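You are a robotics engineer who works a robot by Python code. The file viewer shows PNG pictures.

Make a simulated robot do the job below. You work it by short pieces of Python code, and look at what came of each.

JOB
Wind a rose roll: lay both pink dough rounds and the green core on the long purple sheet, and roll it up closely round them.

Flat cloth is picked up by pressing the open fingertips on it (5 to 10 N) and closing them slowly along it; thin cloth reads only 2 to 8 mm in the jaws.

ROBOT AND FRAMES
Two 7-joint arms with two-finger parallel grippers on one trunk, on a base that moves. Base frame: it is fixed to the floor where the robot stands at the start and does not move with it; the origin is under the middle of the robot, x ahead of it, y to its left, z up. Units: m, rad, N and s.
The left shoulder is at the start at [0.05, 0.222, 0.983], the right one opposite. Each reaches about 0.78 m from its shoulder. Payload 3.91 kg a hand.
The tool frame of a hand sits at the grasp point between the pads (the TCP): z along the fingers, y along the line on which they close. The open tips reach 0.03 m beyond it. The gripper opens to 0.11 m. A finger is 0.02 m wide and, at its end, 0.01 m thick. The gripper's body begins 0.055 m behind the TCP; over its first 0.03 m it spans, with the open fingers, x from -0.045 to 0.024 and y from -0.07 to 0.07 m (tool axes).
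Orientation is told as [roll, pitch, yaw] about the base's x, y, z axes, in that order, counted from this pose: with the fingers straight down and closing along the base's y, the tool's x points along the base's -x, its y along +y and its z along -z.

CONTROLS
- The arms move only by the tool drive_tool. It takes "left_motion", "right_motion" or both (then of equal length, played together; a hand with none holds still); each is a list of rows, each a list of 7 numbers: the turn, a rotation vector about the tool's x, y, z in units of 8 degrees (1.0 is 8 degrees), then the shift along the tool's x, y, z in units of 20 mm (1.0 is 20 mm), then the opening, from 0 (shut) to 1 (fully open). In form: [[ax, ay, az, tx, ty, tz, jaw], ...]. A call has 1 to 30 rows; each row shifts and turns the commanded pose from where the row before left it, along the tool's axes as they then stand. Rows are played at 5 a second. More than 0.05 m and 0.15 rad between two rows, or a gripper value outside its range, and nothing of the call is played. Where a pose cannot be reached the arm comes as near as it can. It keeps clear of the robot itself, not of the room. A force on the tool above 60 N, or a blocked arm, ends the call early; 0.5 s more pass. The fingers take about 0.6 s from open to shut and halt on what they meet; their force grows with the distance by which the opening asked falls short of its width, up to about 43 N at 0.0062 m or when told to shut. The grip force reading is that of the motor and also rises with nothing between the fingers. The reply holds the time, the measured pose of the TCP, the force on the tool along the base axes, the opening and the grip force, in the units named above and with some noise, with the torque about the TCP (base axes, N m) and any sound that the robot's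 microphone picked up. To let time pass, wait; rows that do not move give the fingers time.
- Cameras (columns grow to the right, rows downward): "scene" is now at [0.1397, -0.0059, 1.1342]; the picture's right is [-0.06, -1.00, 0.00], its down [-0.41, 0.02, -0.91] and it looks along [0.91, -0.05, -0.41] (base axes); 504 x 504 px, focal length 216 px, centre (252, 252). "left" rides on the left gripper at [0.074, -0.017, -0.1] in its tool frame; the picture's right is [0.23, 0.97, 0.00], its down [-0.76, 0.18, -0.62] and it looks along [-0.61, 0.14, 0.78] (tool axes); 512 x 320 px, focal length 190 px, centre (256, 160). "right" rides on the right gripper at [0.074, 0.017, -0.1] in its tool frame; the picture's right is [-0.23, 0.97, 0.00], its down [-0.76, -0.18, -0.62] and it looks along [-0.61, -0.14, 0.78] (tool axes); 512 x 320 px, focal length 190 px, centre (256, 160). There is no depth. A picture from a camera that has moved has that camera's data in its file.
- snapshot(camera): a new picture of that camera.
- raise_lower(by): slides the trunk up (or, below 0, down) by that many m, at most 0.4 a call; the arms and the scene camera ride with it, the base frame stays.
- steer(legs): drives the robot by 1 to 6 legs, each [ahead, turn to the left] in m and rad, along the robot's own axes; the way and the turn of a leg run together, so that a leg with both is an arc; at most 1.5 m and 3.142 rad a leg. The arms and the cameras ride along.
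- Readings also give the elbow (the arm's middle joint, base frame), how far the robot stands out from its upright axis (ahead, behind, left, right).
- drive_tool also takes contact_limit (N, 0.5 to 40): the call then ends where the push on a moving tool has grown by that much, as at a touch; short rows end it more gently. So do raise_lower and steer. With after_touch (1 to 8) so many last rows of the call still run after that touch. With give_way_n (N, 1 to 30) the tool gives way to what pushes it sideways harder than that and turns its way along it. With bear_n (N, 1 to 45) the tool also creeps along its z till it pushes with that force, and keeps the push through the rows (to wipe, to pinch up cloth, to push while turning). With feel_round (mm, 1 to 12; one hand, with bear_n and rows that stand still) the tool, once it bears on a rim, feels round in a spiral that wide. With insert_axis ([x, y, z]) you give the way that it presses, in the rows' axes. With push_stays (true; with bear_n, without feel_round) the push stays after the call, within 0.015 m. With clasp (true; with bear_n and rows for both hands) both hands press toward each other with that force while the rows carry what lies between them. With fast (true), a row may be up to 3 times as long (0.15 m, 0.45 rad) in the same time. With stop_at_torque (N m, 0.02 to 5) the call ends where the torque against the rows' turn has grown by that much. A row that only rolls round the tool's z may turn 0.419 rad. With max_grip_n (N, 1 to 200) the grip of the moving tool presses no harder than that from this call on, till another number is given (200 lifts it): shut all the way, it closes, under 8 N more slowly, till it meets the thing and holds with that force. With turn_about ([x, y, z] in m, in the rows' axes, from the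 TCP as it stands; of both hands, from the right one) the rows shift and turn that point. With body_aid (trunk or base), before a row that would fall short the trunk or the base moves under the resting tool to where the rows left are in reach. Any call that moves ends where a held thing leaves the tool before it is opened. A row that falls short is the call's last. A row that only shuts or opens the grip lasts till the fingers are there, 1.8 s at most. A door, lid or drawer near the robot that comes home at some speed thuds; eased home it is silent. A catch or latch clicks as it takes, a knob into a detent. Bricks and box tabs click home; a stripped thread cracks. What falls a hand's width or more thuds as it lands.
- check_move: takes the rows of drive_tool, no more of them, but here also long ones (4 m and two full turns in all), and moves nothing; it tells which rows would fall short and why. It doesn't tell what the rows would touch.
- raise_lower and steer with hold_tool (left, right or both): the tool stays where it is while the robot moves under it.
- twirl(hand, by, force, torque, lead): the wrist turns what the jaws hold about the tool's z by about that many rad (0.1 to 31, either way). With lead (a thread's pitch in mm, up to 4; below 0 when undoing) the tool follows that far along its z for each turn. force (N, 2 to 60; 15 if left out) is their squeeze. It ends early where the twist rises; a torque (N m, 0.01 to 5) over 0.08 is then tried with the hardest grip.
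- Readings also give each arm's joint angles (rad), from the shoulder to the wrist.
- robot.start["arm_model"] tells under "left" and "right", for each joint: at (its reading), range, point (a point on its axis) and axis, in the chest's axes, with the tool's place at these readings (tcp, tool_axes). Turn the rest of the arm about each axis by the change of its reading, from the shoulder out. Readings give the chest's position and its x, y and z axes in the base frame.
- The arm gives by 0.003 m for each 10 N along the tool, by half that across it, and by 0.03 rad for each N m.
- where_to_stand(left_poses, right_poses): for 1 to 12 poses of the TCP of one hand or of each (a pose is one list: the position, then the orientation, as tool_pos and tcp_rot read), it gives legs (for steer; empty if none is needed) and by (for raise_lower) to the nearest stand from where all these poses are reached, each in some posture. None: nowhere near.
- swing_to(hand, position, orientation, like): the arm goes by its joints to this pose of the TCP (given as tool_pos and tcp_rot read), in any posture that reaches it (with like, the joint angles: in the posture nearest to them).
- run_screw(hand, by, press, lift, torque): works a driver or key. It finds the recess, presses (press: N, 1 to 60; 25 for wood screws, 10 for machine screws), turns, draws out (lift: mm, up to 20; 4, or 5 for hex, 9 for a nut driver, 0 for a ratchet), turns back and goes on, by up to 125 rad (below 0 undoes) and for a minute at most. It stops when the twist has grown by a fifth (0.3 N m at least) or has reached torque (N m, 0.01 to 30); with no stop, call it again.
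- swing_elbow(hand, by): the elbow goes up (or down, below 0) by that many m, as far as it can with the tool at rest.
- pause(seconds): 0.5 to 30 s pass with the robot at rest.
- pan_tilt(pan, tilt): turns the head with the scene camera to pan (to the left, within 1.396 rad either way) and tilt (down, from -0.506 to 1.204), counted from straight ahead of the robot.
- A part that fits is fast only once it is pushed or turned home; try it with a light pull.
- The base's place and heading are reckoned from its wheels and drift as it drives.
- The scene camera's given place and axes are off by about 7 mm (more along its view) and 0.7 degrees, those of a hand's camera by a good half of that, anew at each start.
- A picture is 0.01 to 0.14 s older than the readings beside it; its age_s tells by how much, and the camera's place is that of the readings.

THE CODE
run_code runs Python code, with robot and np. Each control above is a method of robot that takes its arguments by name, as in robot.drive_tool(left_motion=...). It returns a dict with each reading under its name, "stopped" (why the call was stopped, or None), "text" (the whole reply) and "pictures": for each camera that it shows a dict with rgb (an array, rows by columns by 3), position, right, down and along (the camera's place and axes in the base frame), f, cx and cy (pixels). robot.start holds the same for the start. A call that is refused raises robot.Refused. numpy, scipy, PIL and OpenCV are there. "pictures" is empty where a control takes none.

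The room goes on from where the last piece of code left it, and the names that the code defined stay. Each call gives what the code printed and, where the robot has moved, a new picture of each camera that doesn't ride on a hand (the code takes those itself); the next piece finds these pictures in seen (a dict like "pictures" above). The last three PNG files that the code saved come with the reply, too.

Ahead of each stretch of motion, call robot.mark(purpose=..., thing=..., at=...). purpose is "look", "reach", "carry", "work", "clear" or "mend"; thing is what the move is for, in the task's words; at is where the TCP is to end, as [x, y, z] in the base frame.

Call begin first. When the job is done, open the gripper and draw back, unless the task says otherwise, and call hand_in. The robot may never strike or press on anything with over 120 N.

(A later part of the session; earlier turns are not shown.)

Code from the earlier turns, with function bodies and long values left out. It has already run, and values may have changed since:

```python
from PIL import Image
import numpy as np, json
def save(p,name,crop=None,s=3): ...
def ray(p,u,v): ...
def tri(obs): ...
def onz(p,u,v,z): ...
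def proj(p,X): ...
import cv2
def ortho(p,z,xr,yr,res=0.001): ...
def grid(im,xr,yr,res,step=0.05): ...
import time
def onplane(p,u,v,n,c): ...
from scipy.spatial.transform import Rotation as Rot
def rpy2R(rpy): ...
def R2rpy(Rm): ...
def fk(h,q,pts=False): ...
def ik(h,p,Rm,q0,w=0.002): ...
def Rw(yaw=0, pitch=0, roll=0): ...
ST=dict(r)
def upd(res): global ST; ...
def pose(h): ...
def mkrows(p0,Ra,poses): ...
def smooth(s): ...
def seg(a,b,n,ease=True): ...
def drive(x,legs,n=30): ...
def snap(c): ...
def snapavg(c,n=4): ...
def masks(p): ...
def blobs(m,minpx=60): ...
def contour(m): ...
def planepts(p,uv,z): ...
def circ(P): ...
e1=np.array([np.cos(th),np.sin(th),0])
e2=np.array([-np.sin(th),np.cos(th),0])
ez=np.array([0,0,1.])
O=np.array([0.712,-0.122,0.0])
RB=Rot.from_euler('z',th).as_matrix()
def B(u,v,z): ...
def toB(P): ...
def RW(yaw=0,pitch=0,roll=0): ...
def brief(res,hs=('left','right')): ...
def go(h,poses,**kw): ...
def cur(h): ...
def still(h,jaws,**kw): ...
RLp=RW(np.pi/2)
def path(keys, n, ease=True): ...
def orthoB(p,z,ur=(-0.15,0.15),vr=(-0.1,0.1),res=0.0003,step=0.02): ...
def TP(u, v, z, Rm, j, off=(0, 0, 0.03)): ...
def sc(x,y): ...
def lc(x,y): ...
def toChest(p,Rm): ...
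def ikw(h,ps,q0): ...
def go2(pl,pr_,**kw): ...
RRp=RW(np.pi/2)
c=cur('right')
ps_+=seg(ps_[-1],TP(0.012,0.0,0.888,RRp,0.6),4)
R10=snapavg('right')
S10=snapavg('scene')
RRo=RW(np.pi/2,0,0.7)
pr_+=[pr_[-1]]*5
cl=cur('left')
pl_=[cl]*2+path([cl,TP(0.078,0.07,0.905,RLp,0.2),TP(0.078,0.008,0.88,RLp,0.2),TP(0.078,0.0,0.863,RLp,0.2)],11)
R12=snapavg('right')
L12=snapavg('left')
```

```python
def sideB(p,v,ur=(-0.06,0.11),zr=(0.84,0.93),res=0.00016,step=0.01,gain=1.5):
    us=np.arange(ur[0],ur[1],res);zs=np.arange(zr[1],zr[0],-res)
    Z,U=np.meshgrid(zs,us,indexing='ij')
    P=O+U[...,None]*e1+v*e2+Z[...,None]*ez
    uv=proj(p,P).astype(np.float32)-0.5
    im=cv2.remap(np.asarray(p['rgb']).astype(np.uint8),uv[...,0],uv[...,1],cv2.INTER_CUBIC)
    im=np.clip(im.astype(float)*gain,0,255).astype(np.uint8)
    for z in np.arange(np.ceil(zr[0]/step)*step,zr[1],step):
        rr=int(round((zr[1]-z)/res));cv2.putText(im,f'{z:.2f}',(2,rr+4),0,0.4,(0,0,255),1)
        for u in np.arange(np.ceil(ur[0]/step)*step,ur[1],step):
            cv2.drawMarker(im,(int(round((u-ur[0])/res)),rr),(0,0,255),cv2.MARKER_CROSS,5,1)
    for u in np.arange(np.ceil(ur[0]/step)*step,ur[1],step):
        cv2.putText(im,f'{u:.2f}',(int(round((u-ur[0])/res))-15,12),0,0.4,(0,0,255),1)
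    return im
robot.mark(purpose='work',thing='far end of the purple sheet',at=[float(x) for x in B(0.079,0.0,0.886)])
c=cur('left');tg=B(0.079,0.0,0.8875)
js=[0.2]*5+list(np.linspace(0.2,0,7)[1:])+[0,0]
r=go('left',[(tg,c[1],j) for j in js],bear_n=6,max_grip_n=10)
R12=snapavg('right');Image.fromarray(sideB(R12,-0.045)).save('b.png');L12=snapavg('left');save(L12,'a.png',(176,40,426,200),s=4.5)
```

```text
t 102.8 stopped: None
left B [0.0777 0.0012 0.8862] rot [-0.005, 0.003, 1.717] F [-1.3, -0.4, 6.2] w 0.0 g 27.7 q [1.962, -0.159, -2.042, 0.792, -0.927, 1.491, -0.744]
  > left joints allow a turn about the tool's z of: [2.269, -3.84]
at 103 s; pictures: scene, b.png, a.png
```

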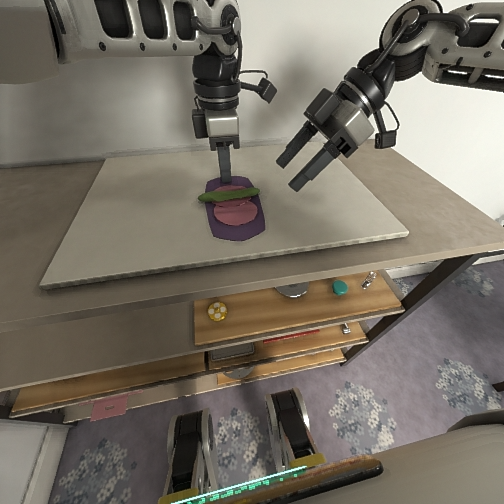

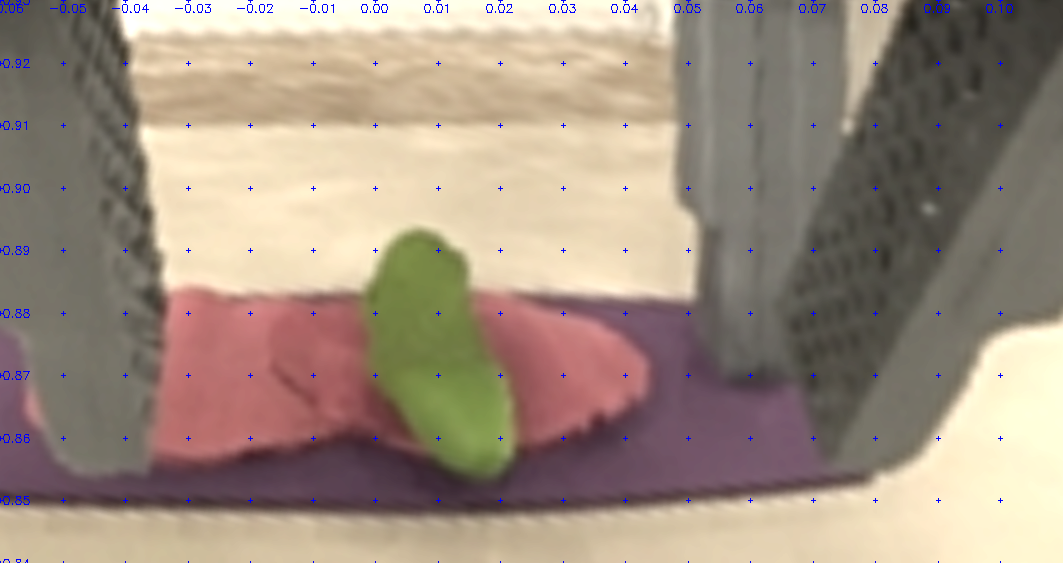

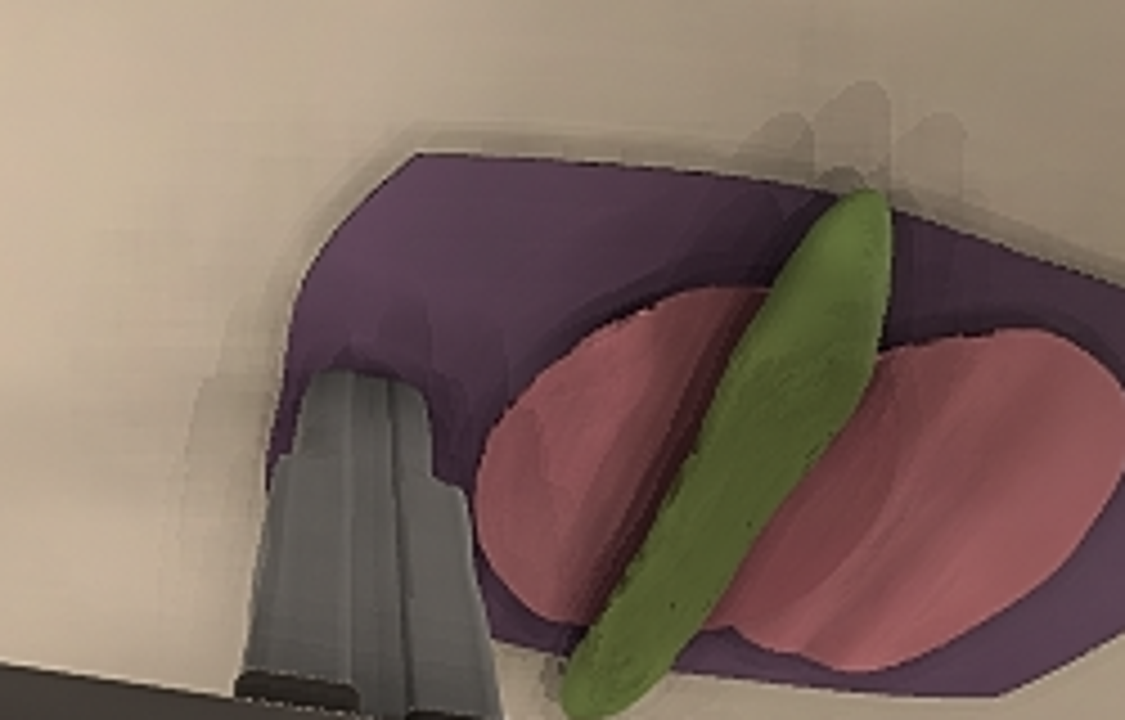

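```python
robot.mark(purpose='mend',thing='far end of the purple sheet',at=[float(x) for x in B(0.083,0.0,0.886)])
Rt=RW(np.pi/2,0.052)
ps_=[TP(0.078,0.0,0.861,RLp,0.0),TP(0.080,0.0,0.863,RW(np.pi/2,0.03),0.1),TP(0.082,0.0,0.863,Rt,0.262),TP(0.0825,0.0,0.861,Rt,0.262),TP(0.0825,0.0,0.8595,Rt,0.262)]
r=go('left',ps_)
L12=snapavg('left');Image.fromarray(orthoB(L12,0.856,(0.03,0.12),(-0.06,0.06),0.00012,0.01)).save('c.png')
```

```text
t 104.1 stopped: None
left B [0.0846 0.001  0.8857] rot [0.06, -0.001, 1.711] F [-0.4, 0.1, 0.0] w 0.0286 g 0.2 q [1.902, -0.234, -2.037, 0.588, -0.908, 1.606, -0.841]
  > left joints allow a turn about the tool's z of: [2.094, -3.84]
at 104 s; pictures: scene, c.png
```

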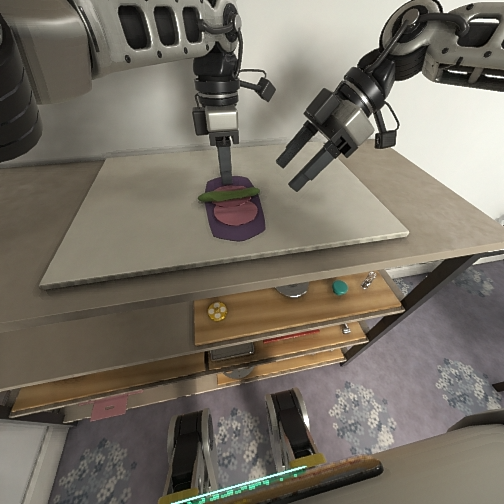

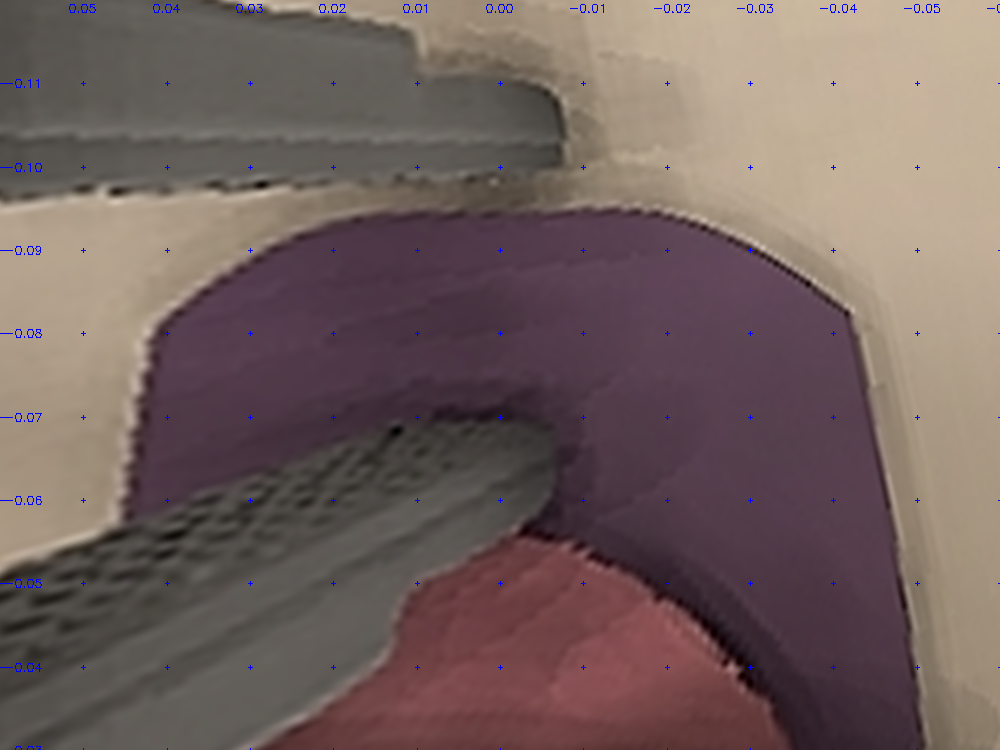

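```python
robot.mark(purpose='work',thing='far end of the purple sheet',at=[float(x) for x in B(0.085,0.0,0.886)])
p,Rm=pose('left');tip=p+0.03*Rm[:,2]
def tilt(dp): 
    Rn=Rot.from_rotvec(e2*dp).as_matrix()@Rm;return tip-0.03*Rn[:,2],Rn
ps_=[(p,Rm,0.262)]*4+[(*tilt(dp),j) for dp,j in ((0,0.232),(0.005,0.2),(0.012,0.168),(0.02,0.136),(0.02,0.136))]
r=go('left',ps_,bear_n=7,max_grip_n=200)
L12=snapavg('left');save(L12,'a.png',(196,70,316,170),s=9)
R12=snapavg('right');Image.fromarray(sideB(R12,-0.045)).save('b.png')
```

```text
t 106.1 stopped: None
left B [0.0838 0.0002 0.8856] rot [0.079, 0.0, 1.713] F [-2.4, -1.8, 7.1] w 0.0135 g 0.3 q [1.885, -0.25, -2.035, 0.539, -0.902, 1.634, -0.86]
  > left joints allow a turn about the tool's z of: [2.094, -3.84]
at 106 s; pictures: scene, a.png, b.png
```

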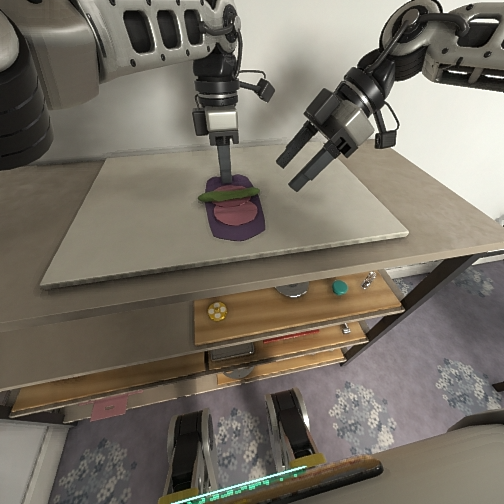

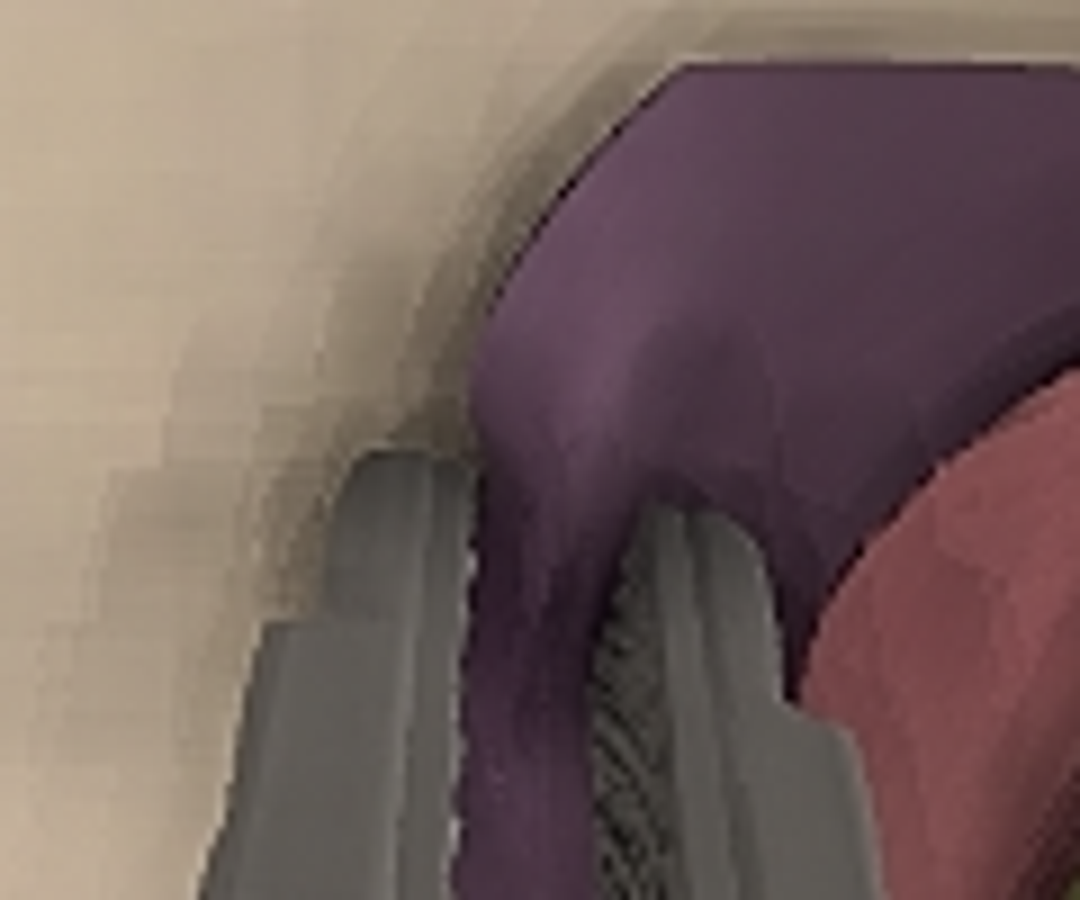

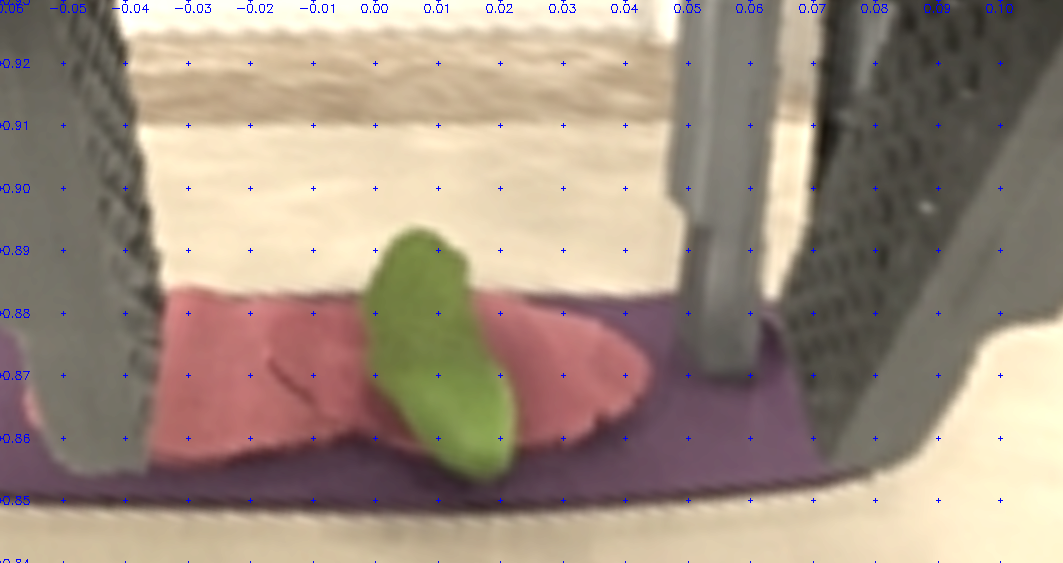

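```python
p,Rm=pose('left');tip=p+0.03*Rm[:,2]
ps_=[(p,Rm,0.136)]*2
for du,dp,j in ((-0.002,0.005,0.10),(-0.004,0.01,0.066),(-0.0055,0.01,0.033),(-0.006,0.01,0.0),(-0.006,0.01,0.0),(-0.006,0.01,0.0)):
    a,b=tilt(dp);ps_.append((a+du*e1,b,j))
r=go('left',ps_,bear_n=7,max_grip_n=12)
L12=snapavg('left');save(L12,'a.png',(196,70,316,170),s=9)
R12=snapavg('right');Image.fromarray(sideB(R12,-0.045)).save('b.png')
```

```text
t 108.1 stopped: None
left B [0.0799 0.0009 0.8862] rot [0.082, -0.001, 1.715] F [2.5, 0.9, 7.0] w 0.0037 g 14.4 q [1.897, -0.234, -2.03, 0.586, -0.901, 1.625, -0.838]
  > left joints allow a turn about the tool's z of: [2.094, -3.84]
at 108 s; pictures: scene, a.png, b.png
```

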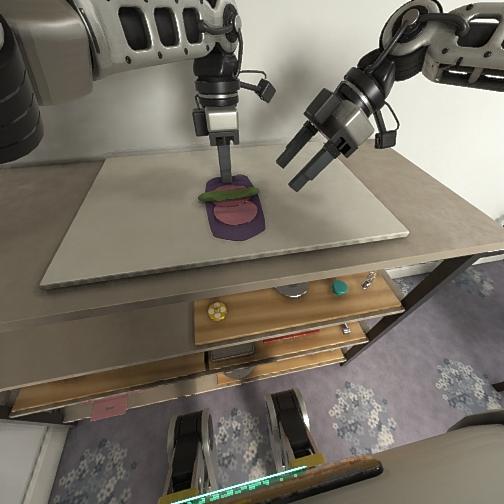

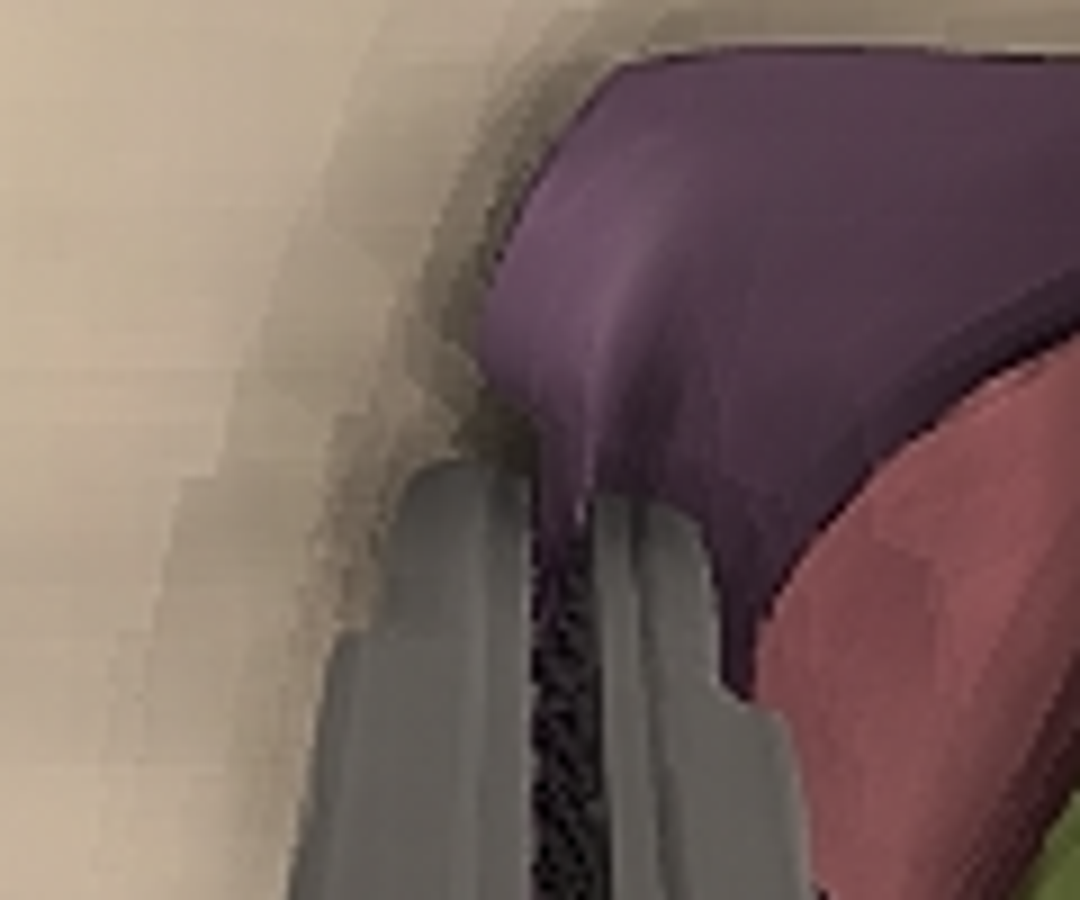

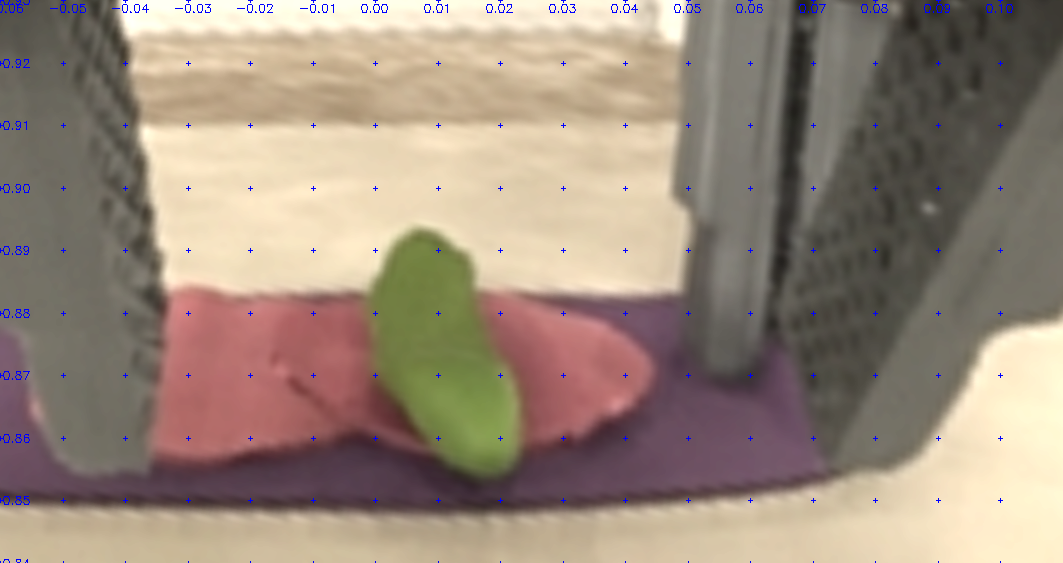

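```python
robot.mark(purpose='work',thing='purple sheet',at=[float(x) for x in B(0.01,0.0,0.932)])
dz=0.0035
ks=[cur('left'),TP(0.073,0.0005,0.872+dz,RW(np.pi/2,0.08),0),TP(0.060,0,0.892+dz,RW(np.pi/2,0.03),0),TP(0.042,0,0.904+dz,RW(np.pi/2,-0.12),0),TP(0.020,0,0.905+dz,RW(np.pi/2,-0.38),0)]
ps_=path(ks,12)
print(robot.check_move(left_motion=mkrows(*pose('left'),ps_))['text'])
r=go('left',ps_)
def tipB(h):
    p,Rm=pose(h);return toB(p+0.03*Rm[:,2])
print('tip',tipB('left'))
L13=snapavg('left',3);save(L13,'a.png',(156,20,376,190),s=5)
R13=snapavg('right',3);Image.fromarray(sideB(R13,-0.045,(-0.06,0.09),(0.84,0.94),0.00015)).save('b.png')
S13=snapavg('scene',3);save(S13,'c.png',(180,140,290,250),s=8)
```

```text
every row is in reach
t 111.0 stopped: None
left B [ 0.0103 -0.0007  0.9308] rot [-0.371, -0.002, 1.707] F [0.2, 0.0, 0.0] w 0.0035 g 14.0 q [2.327, 0.012, -2.053, 1.522, -1.121, 1.147, -0.271]
  > left joints allow a turn about the tool's z of: [2.793, -3.665]
tip [ 0.0212 -0.0007  0.9028]
at 111 s; pictures: scene, a.png, b.png, c.png
```

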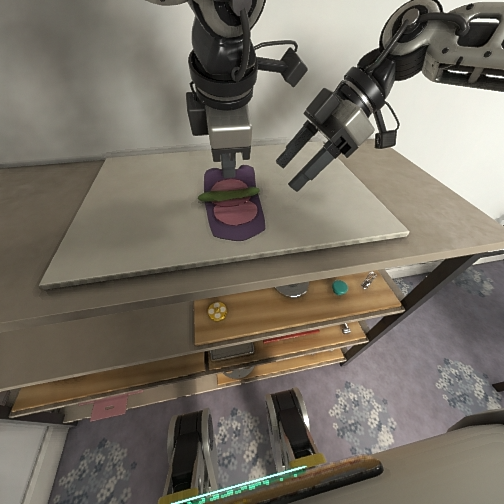

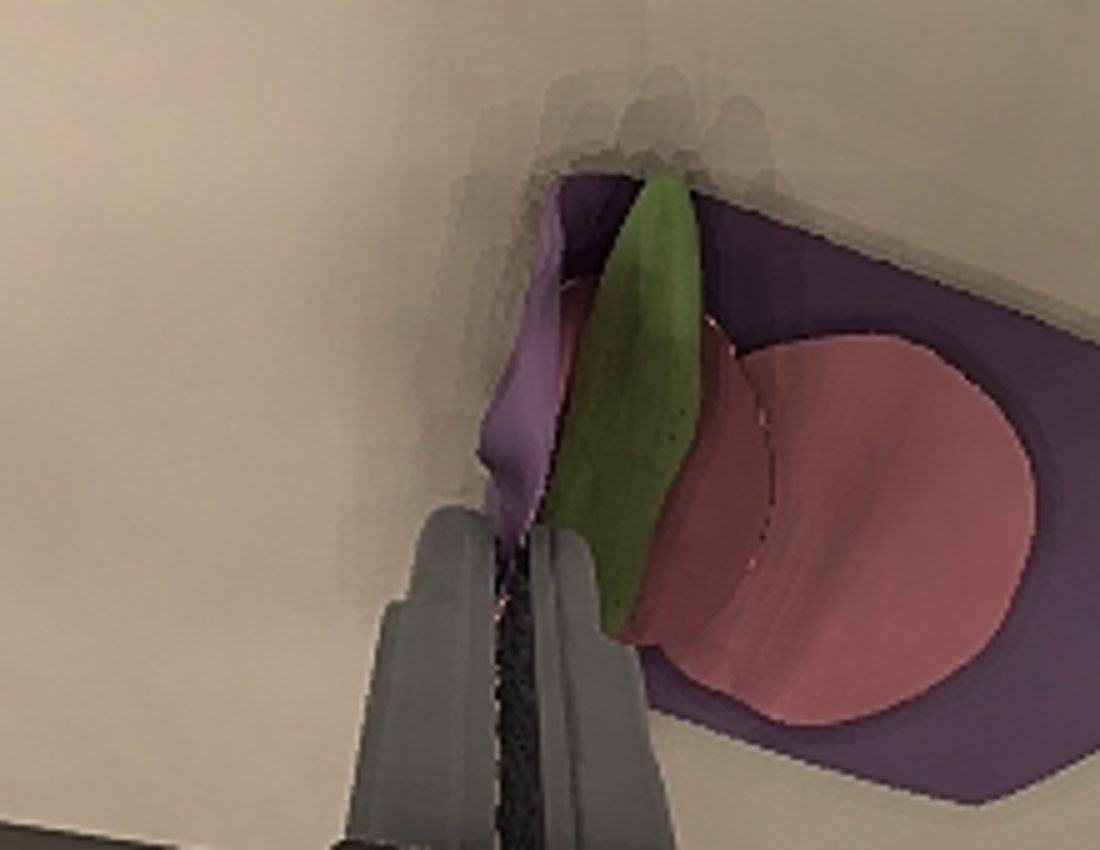

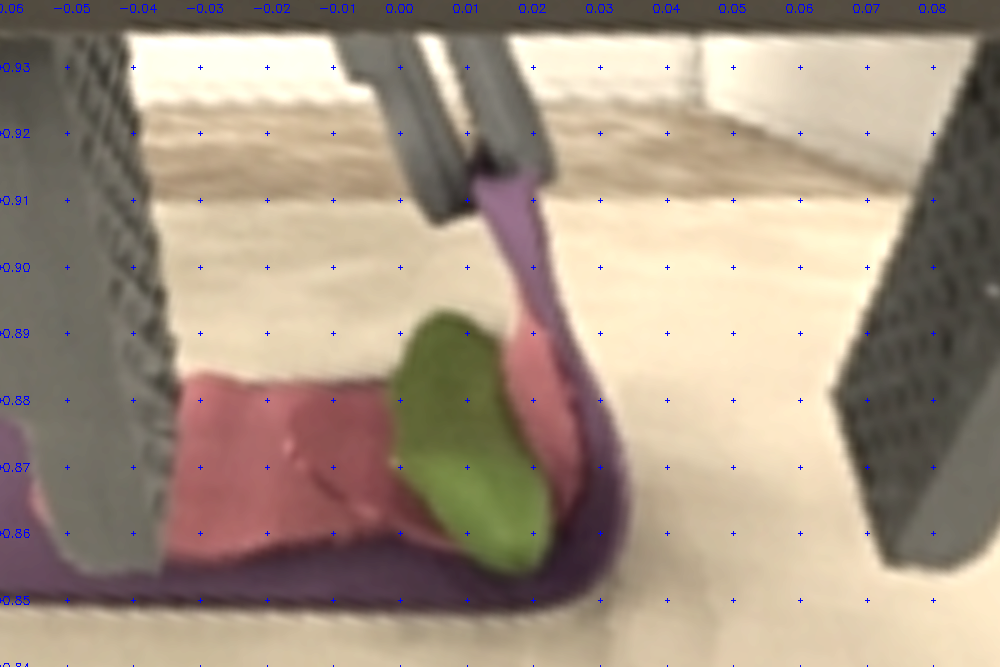

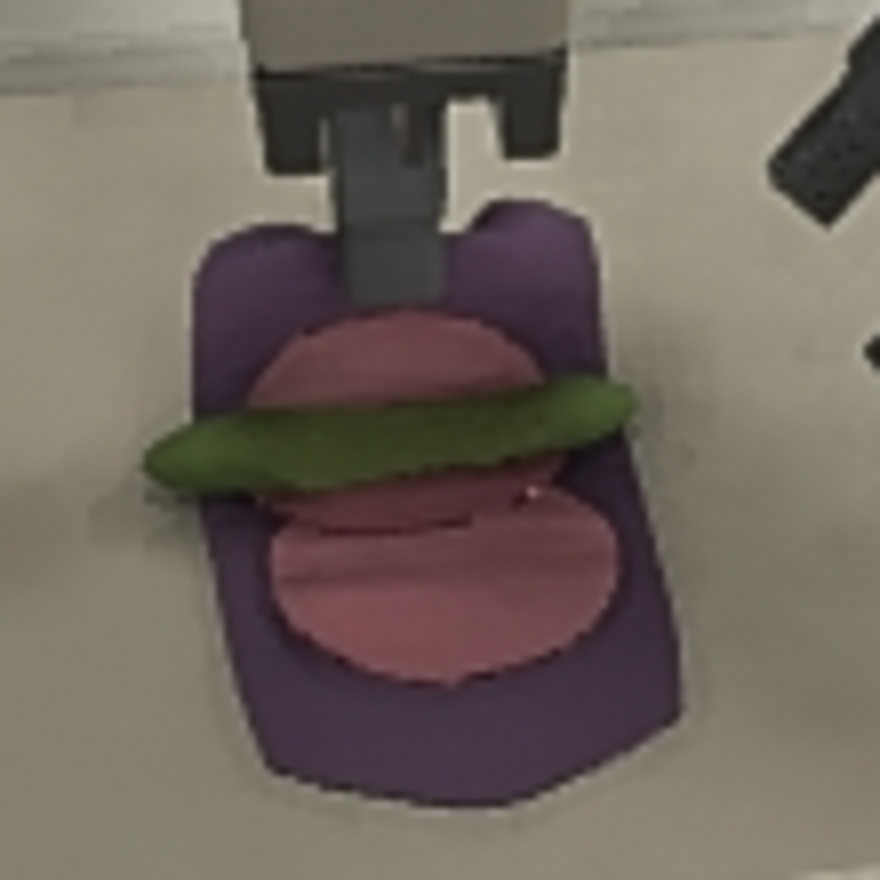

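```python
robot.mark(purpose='work',thing='purple sheet',at=[float(x) for x in B(-0.036,0.0,0.898)])
ks=[cur('left'),TP(0.006,0,0.897,RW(np.pi/2,-0.6),0),TP(-0.005,0,0.888,RW(np.pi/2,-0.8),0),TP(-0.013,0,0.878,RW(np.pi/2,-0.9),0)]
ps_=path(ks,9)
print(robot.check_move(left_motion=mkrows(*pose('left'),ps_))['text'])
r=go('left',ps_)
print('tip',tipB('left'))
L13=snapavg('left',3);save(L13,'a.png',(156,20,376,190),s=5)
R13=snapavg('right',3);Image.fromarray(sideB(R13,-0.045,(-0.06,0.09),(0.84,0.94),0.00015)).save('b.png')
S13=snapavg('scene',3);save(S13,'c.png',(180,140,290,250),s=8)
```

```text
every row is in reach
t 113.1 stopped: None
left B [-0.0384  0.0004  0.8979] rot [-0.904, 0.001, 1.711] F [-0.2, -0.2, 0.2] w 0.0035 g 13.7 q [2.55, -0.159, -2.155, 2.039, -1.803, 1.0, 0.667]
  > left joints allow a turn about the tool's z of: [2.443, -2.967]
tip [-0.0149  0.0003  0.8793]
at 113 s; pictures: scene, a.png, b.png, c.png
```

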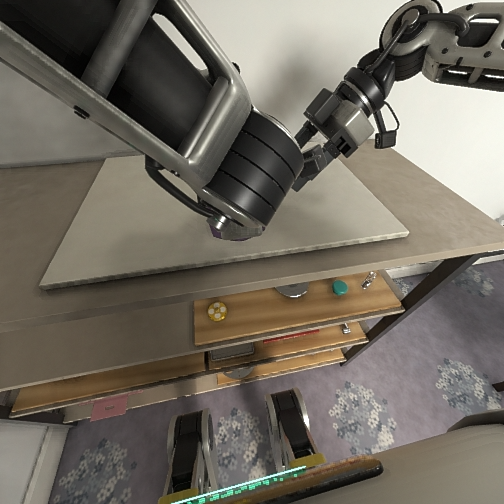

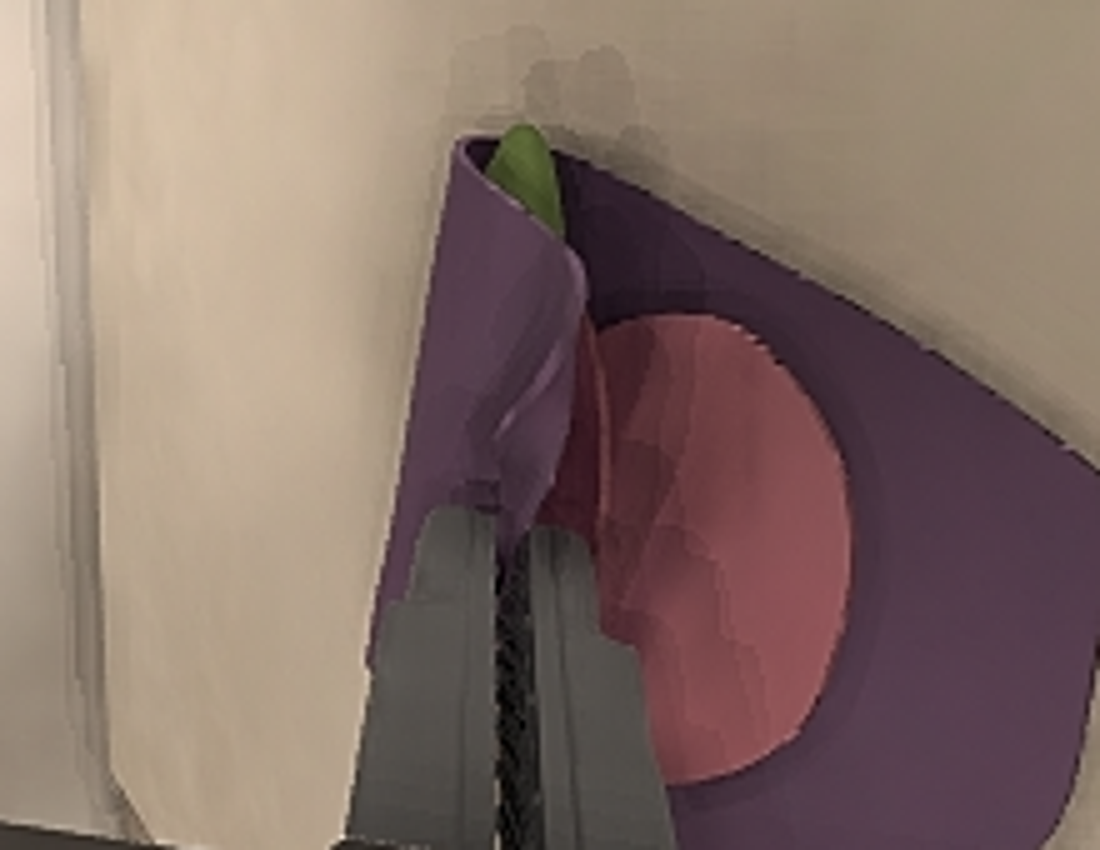

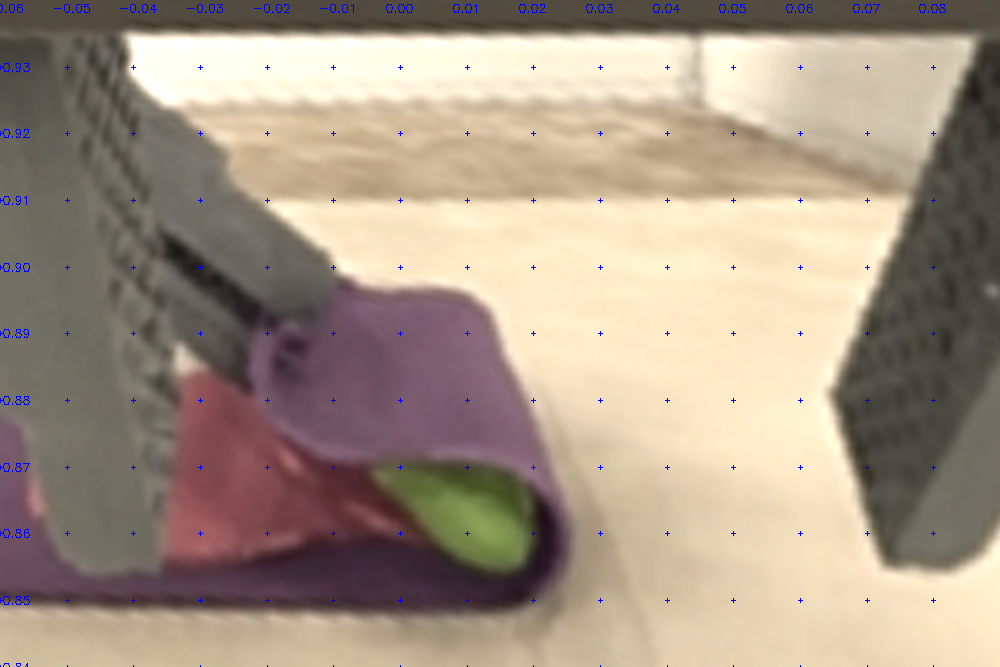

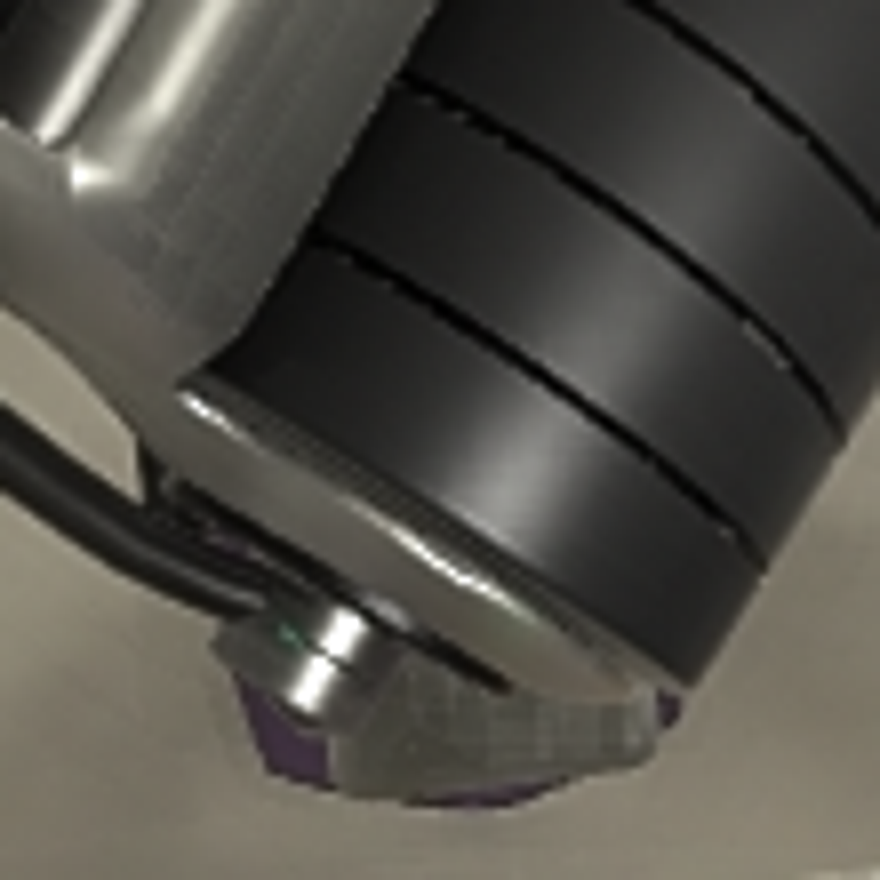

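```python
RRt=RW(np.pi,0.25)
ks=[cur('right'),TP(0.035,-0.07,0.905,RW(np.pi/2+0.55,0.15,0.42),0.6),TP(0.035,-0.02,0.908,RW(np.pi-0.3,0.25,0.1),0.53),TP(0.012,0.002,0.895,RRt,0.52),TP(0.008,0.002,0.884,RRt,0.52)]
psR=path(ks,18)
rows=mkrows(*pose('right'),psR);print(np.abs(np.array(rows)).max(0), max(np.linalg.norm(x[:3]) for x in rows)*np.radians(8))
print(robot.check_move(right_motion=rows)['text'])
# own clearance estimate between the two hands
def handpts(h,ps):
    p,Rm,j=ps;w=j*0.11;sy=-1 if h=='left' else 1
    boxes=[((-0.01,0.01),(w/2,w/2+0.01),(0.005,0.03)),((-0.01,0.01),(-w/2-0.01,-w/2),(0.005,0.03)),
           ((-0.012,0.012),(w/2,w/2+0.018),(-0.055,0.005)),((-0.012,0.012),(-w/2-0.018,-w/2),(-0.055,0.005)),
           ((-0.024,0.024),(-0.07,0.07),(-0.11,-0.055)),((-0.045,-0.02),(-0.035,0.035),(-0.12,-0.06)),
           ((-0.038,0.038),(-0.038,0.038),(-0.23,-0.11)),((0.055,0.10),(sy*0.017-0.025,sy*0.017+0.025),(-0.13,-0.092))]
    out=[]
    for b in boxes:
        g=np.stack(np.meshgrid(*[np.linspace(a[0],a[1],max(2,int((a[1]-a[0])/0.005)+1)) for a in b],indexing='ij'),-1).reshape(-1,3)
        out.append(g)
    return p+np.vstack(out)@Rm.T
from scipy.spatial import cKDTree
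def clear(pl,pr_):
    a=handpts('left',pl);b=handpts('right',pr_);d,i=cKDTree(a).query(b);k=d.argmin();return round(float(d[k]),4),toB(b[k]).round(3),round(float(min(a[:,2].min(),b[:,2].min())),4)
for k in psR[::3]+[psR[-1]]: print(clear(cur('left'),k))
q=np.array(ST['right_joint angles'])
for k in psR: q,e=ikw('right',k,q)
print(q,e)
```

```text
[0.4177 0.2785 0.8377 0.362  0.4431 0.4839 0.6463] 0.13264004412516714
every row is in reach
(0.0496, array([-0.054, -0.136,  0.975]), 0.8715)
(0.0558, array([-0.04 , -0.131,  0.98 ]), 0.8715)
(0.0665, array([-0.023, -0.123,  0.985]), 0.8715)
(0.0597, array([ 0.045, -0.012,  0.912]), 0.8715)
(0.0479, array([0.033, 0.012, 0.911]), 0.8715)
(0.0266, array([ 0.006, -0.028,  0.901]), 0.8715)
(0.0183, array([-0.002, -0.027,  0.886]), 0.8715)
[ 1.9493  0.2069 -1.8039  1.1798 -0.9687  1.725   0.9571] 2.1087788390529163e-06
at 113 s; pictures: scene
```

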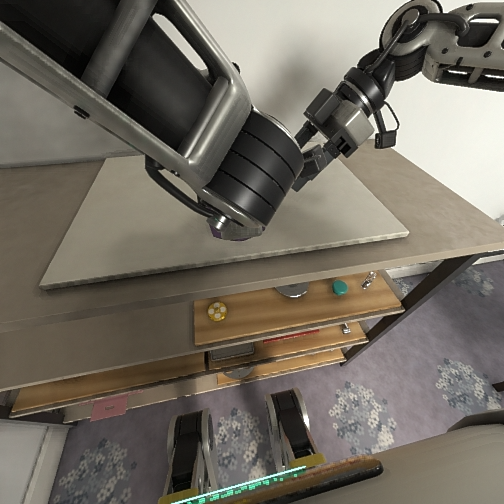

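```python
robot.mark(purpose='work',thing='purple sheet',at=[float(x) for x in B(-0.034,0.0,0.904)])
p,Rm=pose('left');yf=-Rm[:,1];print('to far finger',RB.T@yf)
ps_=[(p+yf*(w-0.0035)/2,Rm,w/0.11) for w in (0.008,0.013,0.018,0.018)]
r=go('left',ps_)
time.sleep(0.7)
L14=snapavg('left',3);save(L14,'a.png',(156,20,376,190),s=5)
R14=snapavg('right',3);Image.fromarray(sideB(R14,-0.045,(-0.06,0.09),(0.84,0.94),0.00015)).save('b.png')
```

```text
to far finger [ 0.6185 -0.0009  0.7858]
t 114.1 stopped: None
left B [-0.0338 -0.0012  0.904 ] rot [-0.905, 0.001, 1.72] F [-0.9, 0.5, 0.0] w 0.0182 g 0.1 q [2.55, -0.152, -2.154, 2.016, -1.78, 1.004, 0.634]
  > left joints allow a turn about the tool's z of: [2.793, -2.967]
at 114 s; pictures: scene, a.png, b.png
```

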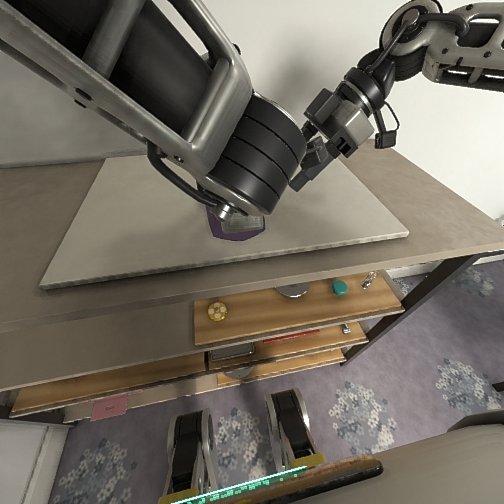

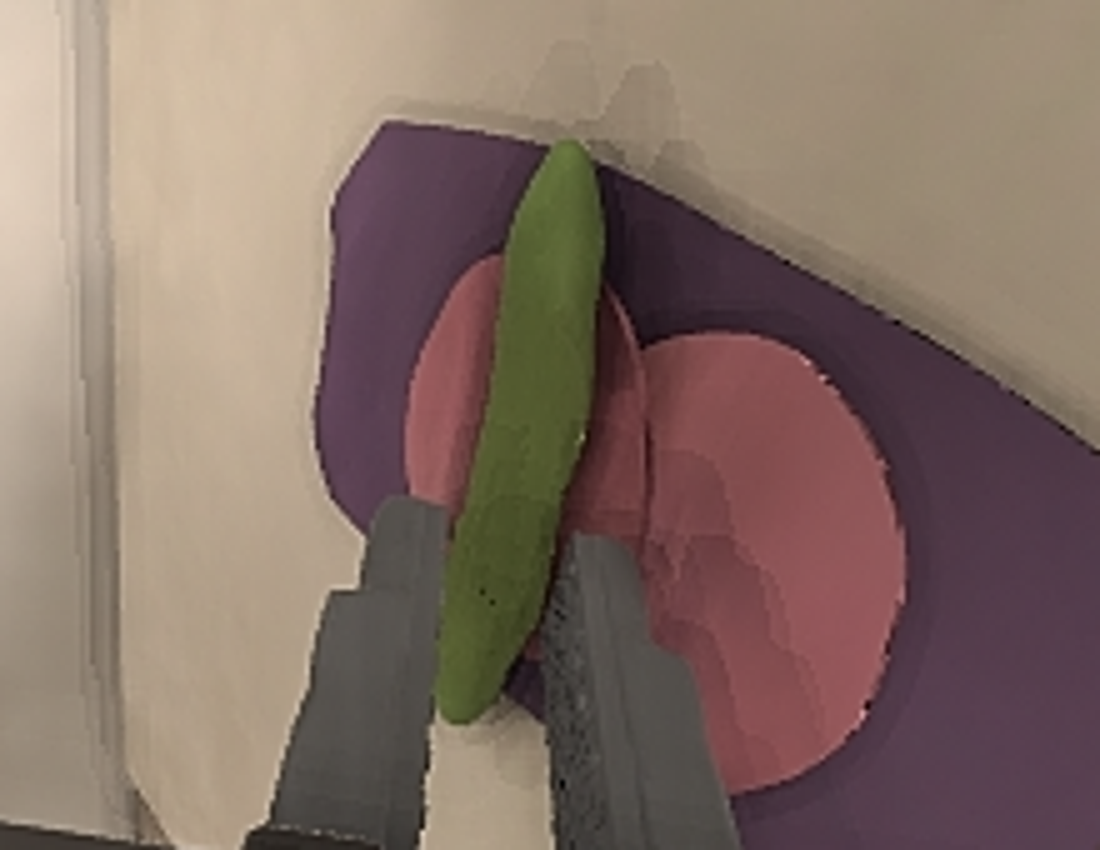

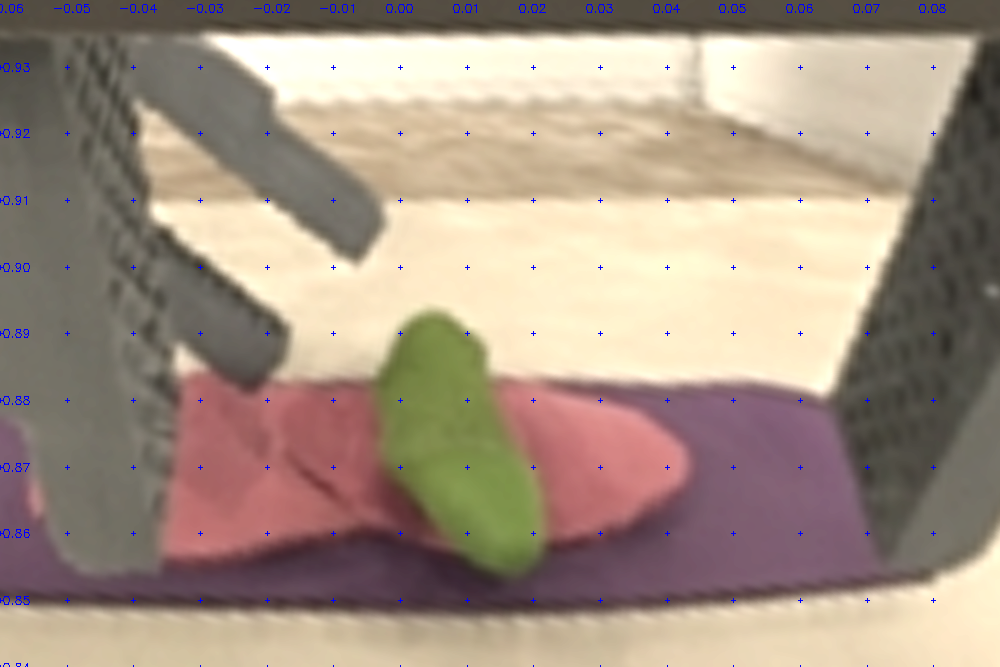

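```python
robot.mark(purpose='mend',thing='far end of the purple sheet',at=[float(x) for x in B(0.083,0.0,0.886)])
Rt=RW(np.pi/2,0.06)
ks=[cur('left'),TP(0.005,0,0.899,RW(np.pi/2,-0.7),0.2),TP(0.045,0,0.90,RW(np.pi/2,-0.25),0.25),TP(0.076,0,0.878,RW(np.pi/2,0.03),0.262),TP(0.081,0,0.864,Rt,0.262)]
ps_=path(ks,14)
r=go('left',ps_);print(tipB('left'))
L15=snapavg('left');Image.fromarray(orthoB(L15,0.856,(-0.03,0.12),(-0.07,0.07),0.00015,0.01)).save('c.png')
save(L15,'a.png',(176,40,426,200),s=4.5)
```

```text
t 117.3 stopped: None
left B [0.0841 0.001  0.8917] rot [0.067, -0.004, 1.709] F [-0.6, -0.7, 0.2] w 0.0281 g 0.0 q [1.897, -0.229, -1.984, 0.581, -0.951, 1.637, -0.838]
  > left joints allow a turn about the tool's z of: [2.094, -3.84]
[0.0821 0.0012 0.8618]
at 117 s; pictures: scene, c.png, a.png
```

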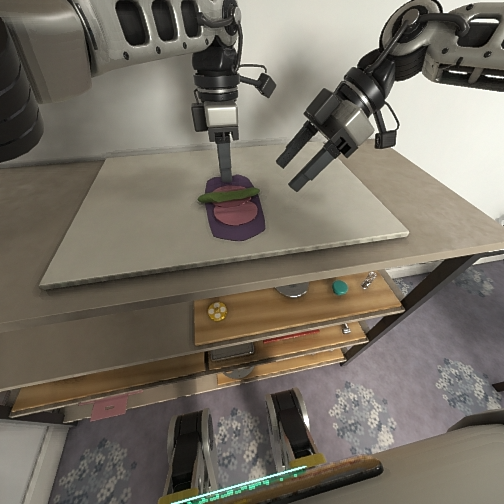

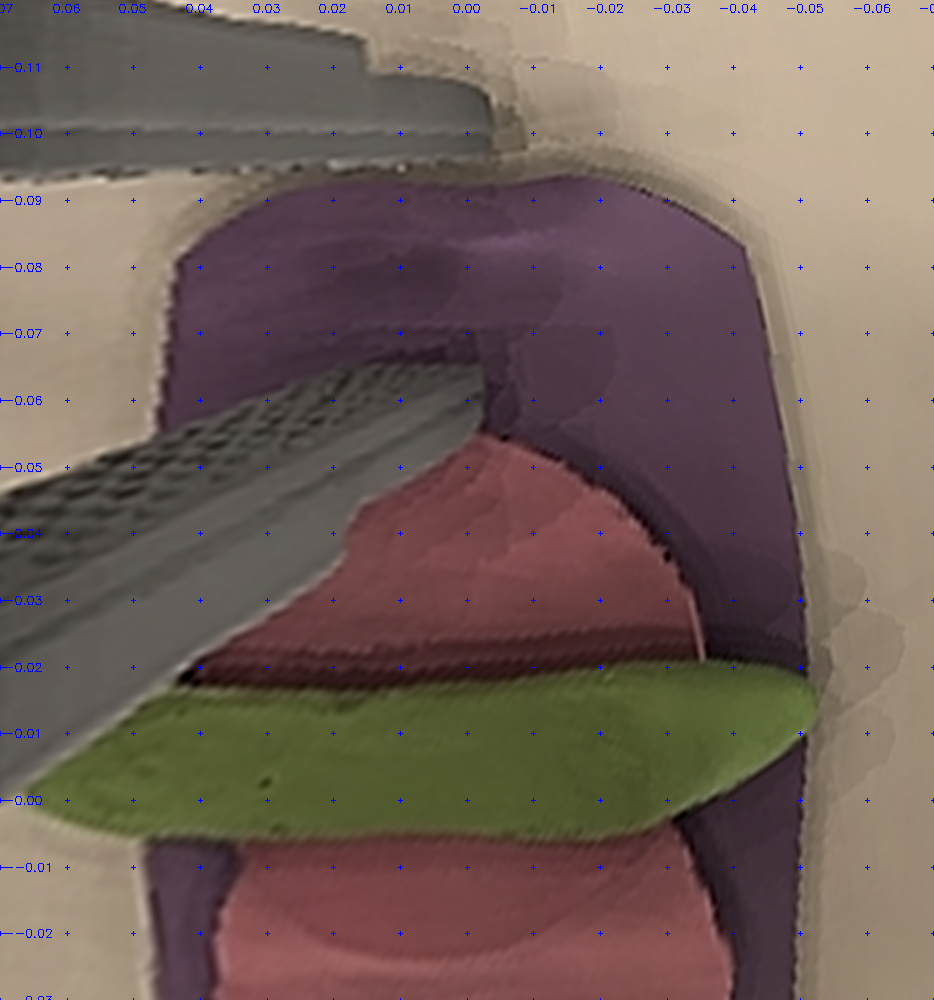

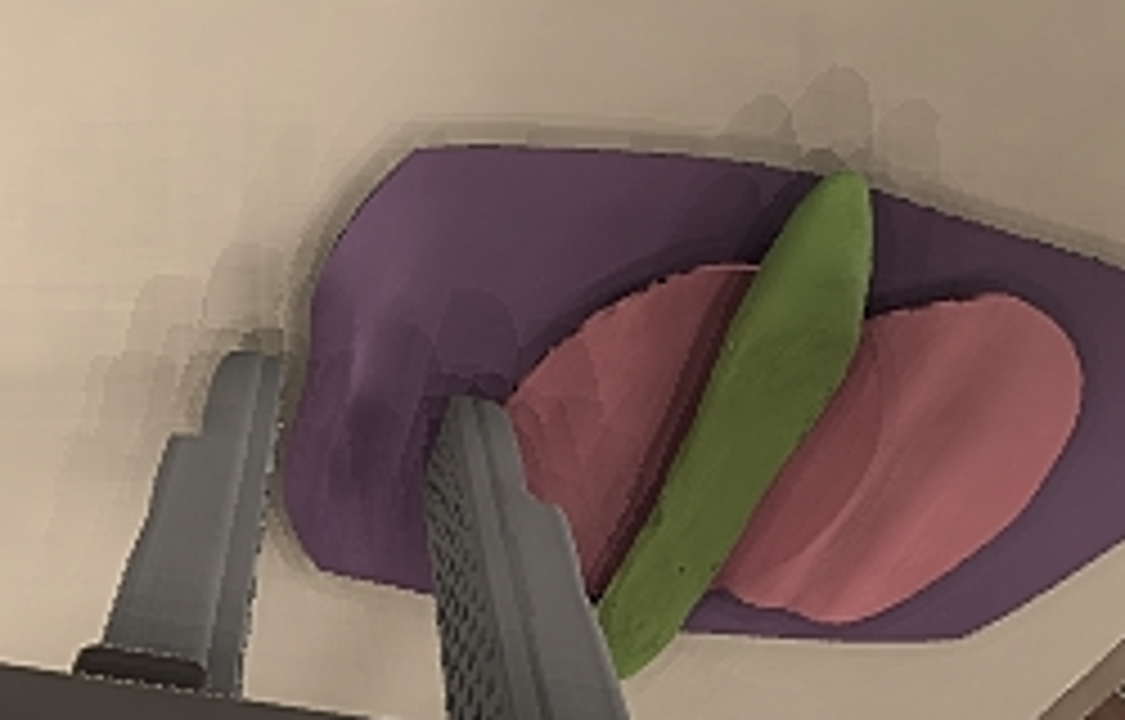

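```python
robot.mark(purpose='work',thing='far end of the purple sheet',at=[float(x) for x in B(0.079,0.0,0.886)])
p,Rm=pose('left');tip=p+0.03*Rm[:,2]-0.005*ez
Rm=Rot.from_rotvec(e2*-0.007).as_matrix()@Rm
def tl(dp,du,j):
    Rn=Rot.from_rotvec(e2*dp).as_matrix()@Rm;return (tip+du*e1-0.03*Rn[:,2],Rn,j)
ps_=[tl(0,0,0.262)]*6+[tl(0,0,0.23),tl(0.005,0,0.198),tl(0.012,-0.0005,0.166),tl(0.02,-0.001,0.133),tl(0.024,-0.0025,0.10),tl(0.027,-0.004,0.066),tl(0.027,-0.0055,0.033)]+[tl(0.027,-0.006,0)]*3
r=go('left',ps_,bear_n=7,max_grip_n=12);print(tipB('left'))
L12=snapavg('left');save(L12,'a.png',(196,70,316,170),s=8)
```

```text
t 121.1 stopped: None
left B [0.0769 0.0018 0.886 ] rot [0.077, 0.0, 1.712] F [0.1, -0.7, 5.4] w 0.0038 g 16.2 q [1.895, -0.202, -1.979, 0.644, -0.951, 1.618, -0.808]
  > left joints allow a turn about the tool's z of: [2.269, -3.84]
[0.0746 0.0018 0.8561]
at 121 s; pictures: scene, a.png
```

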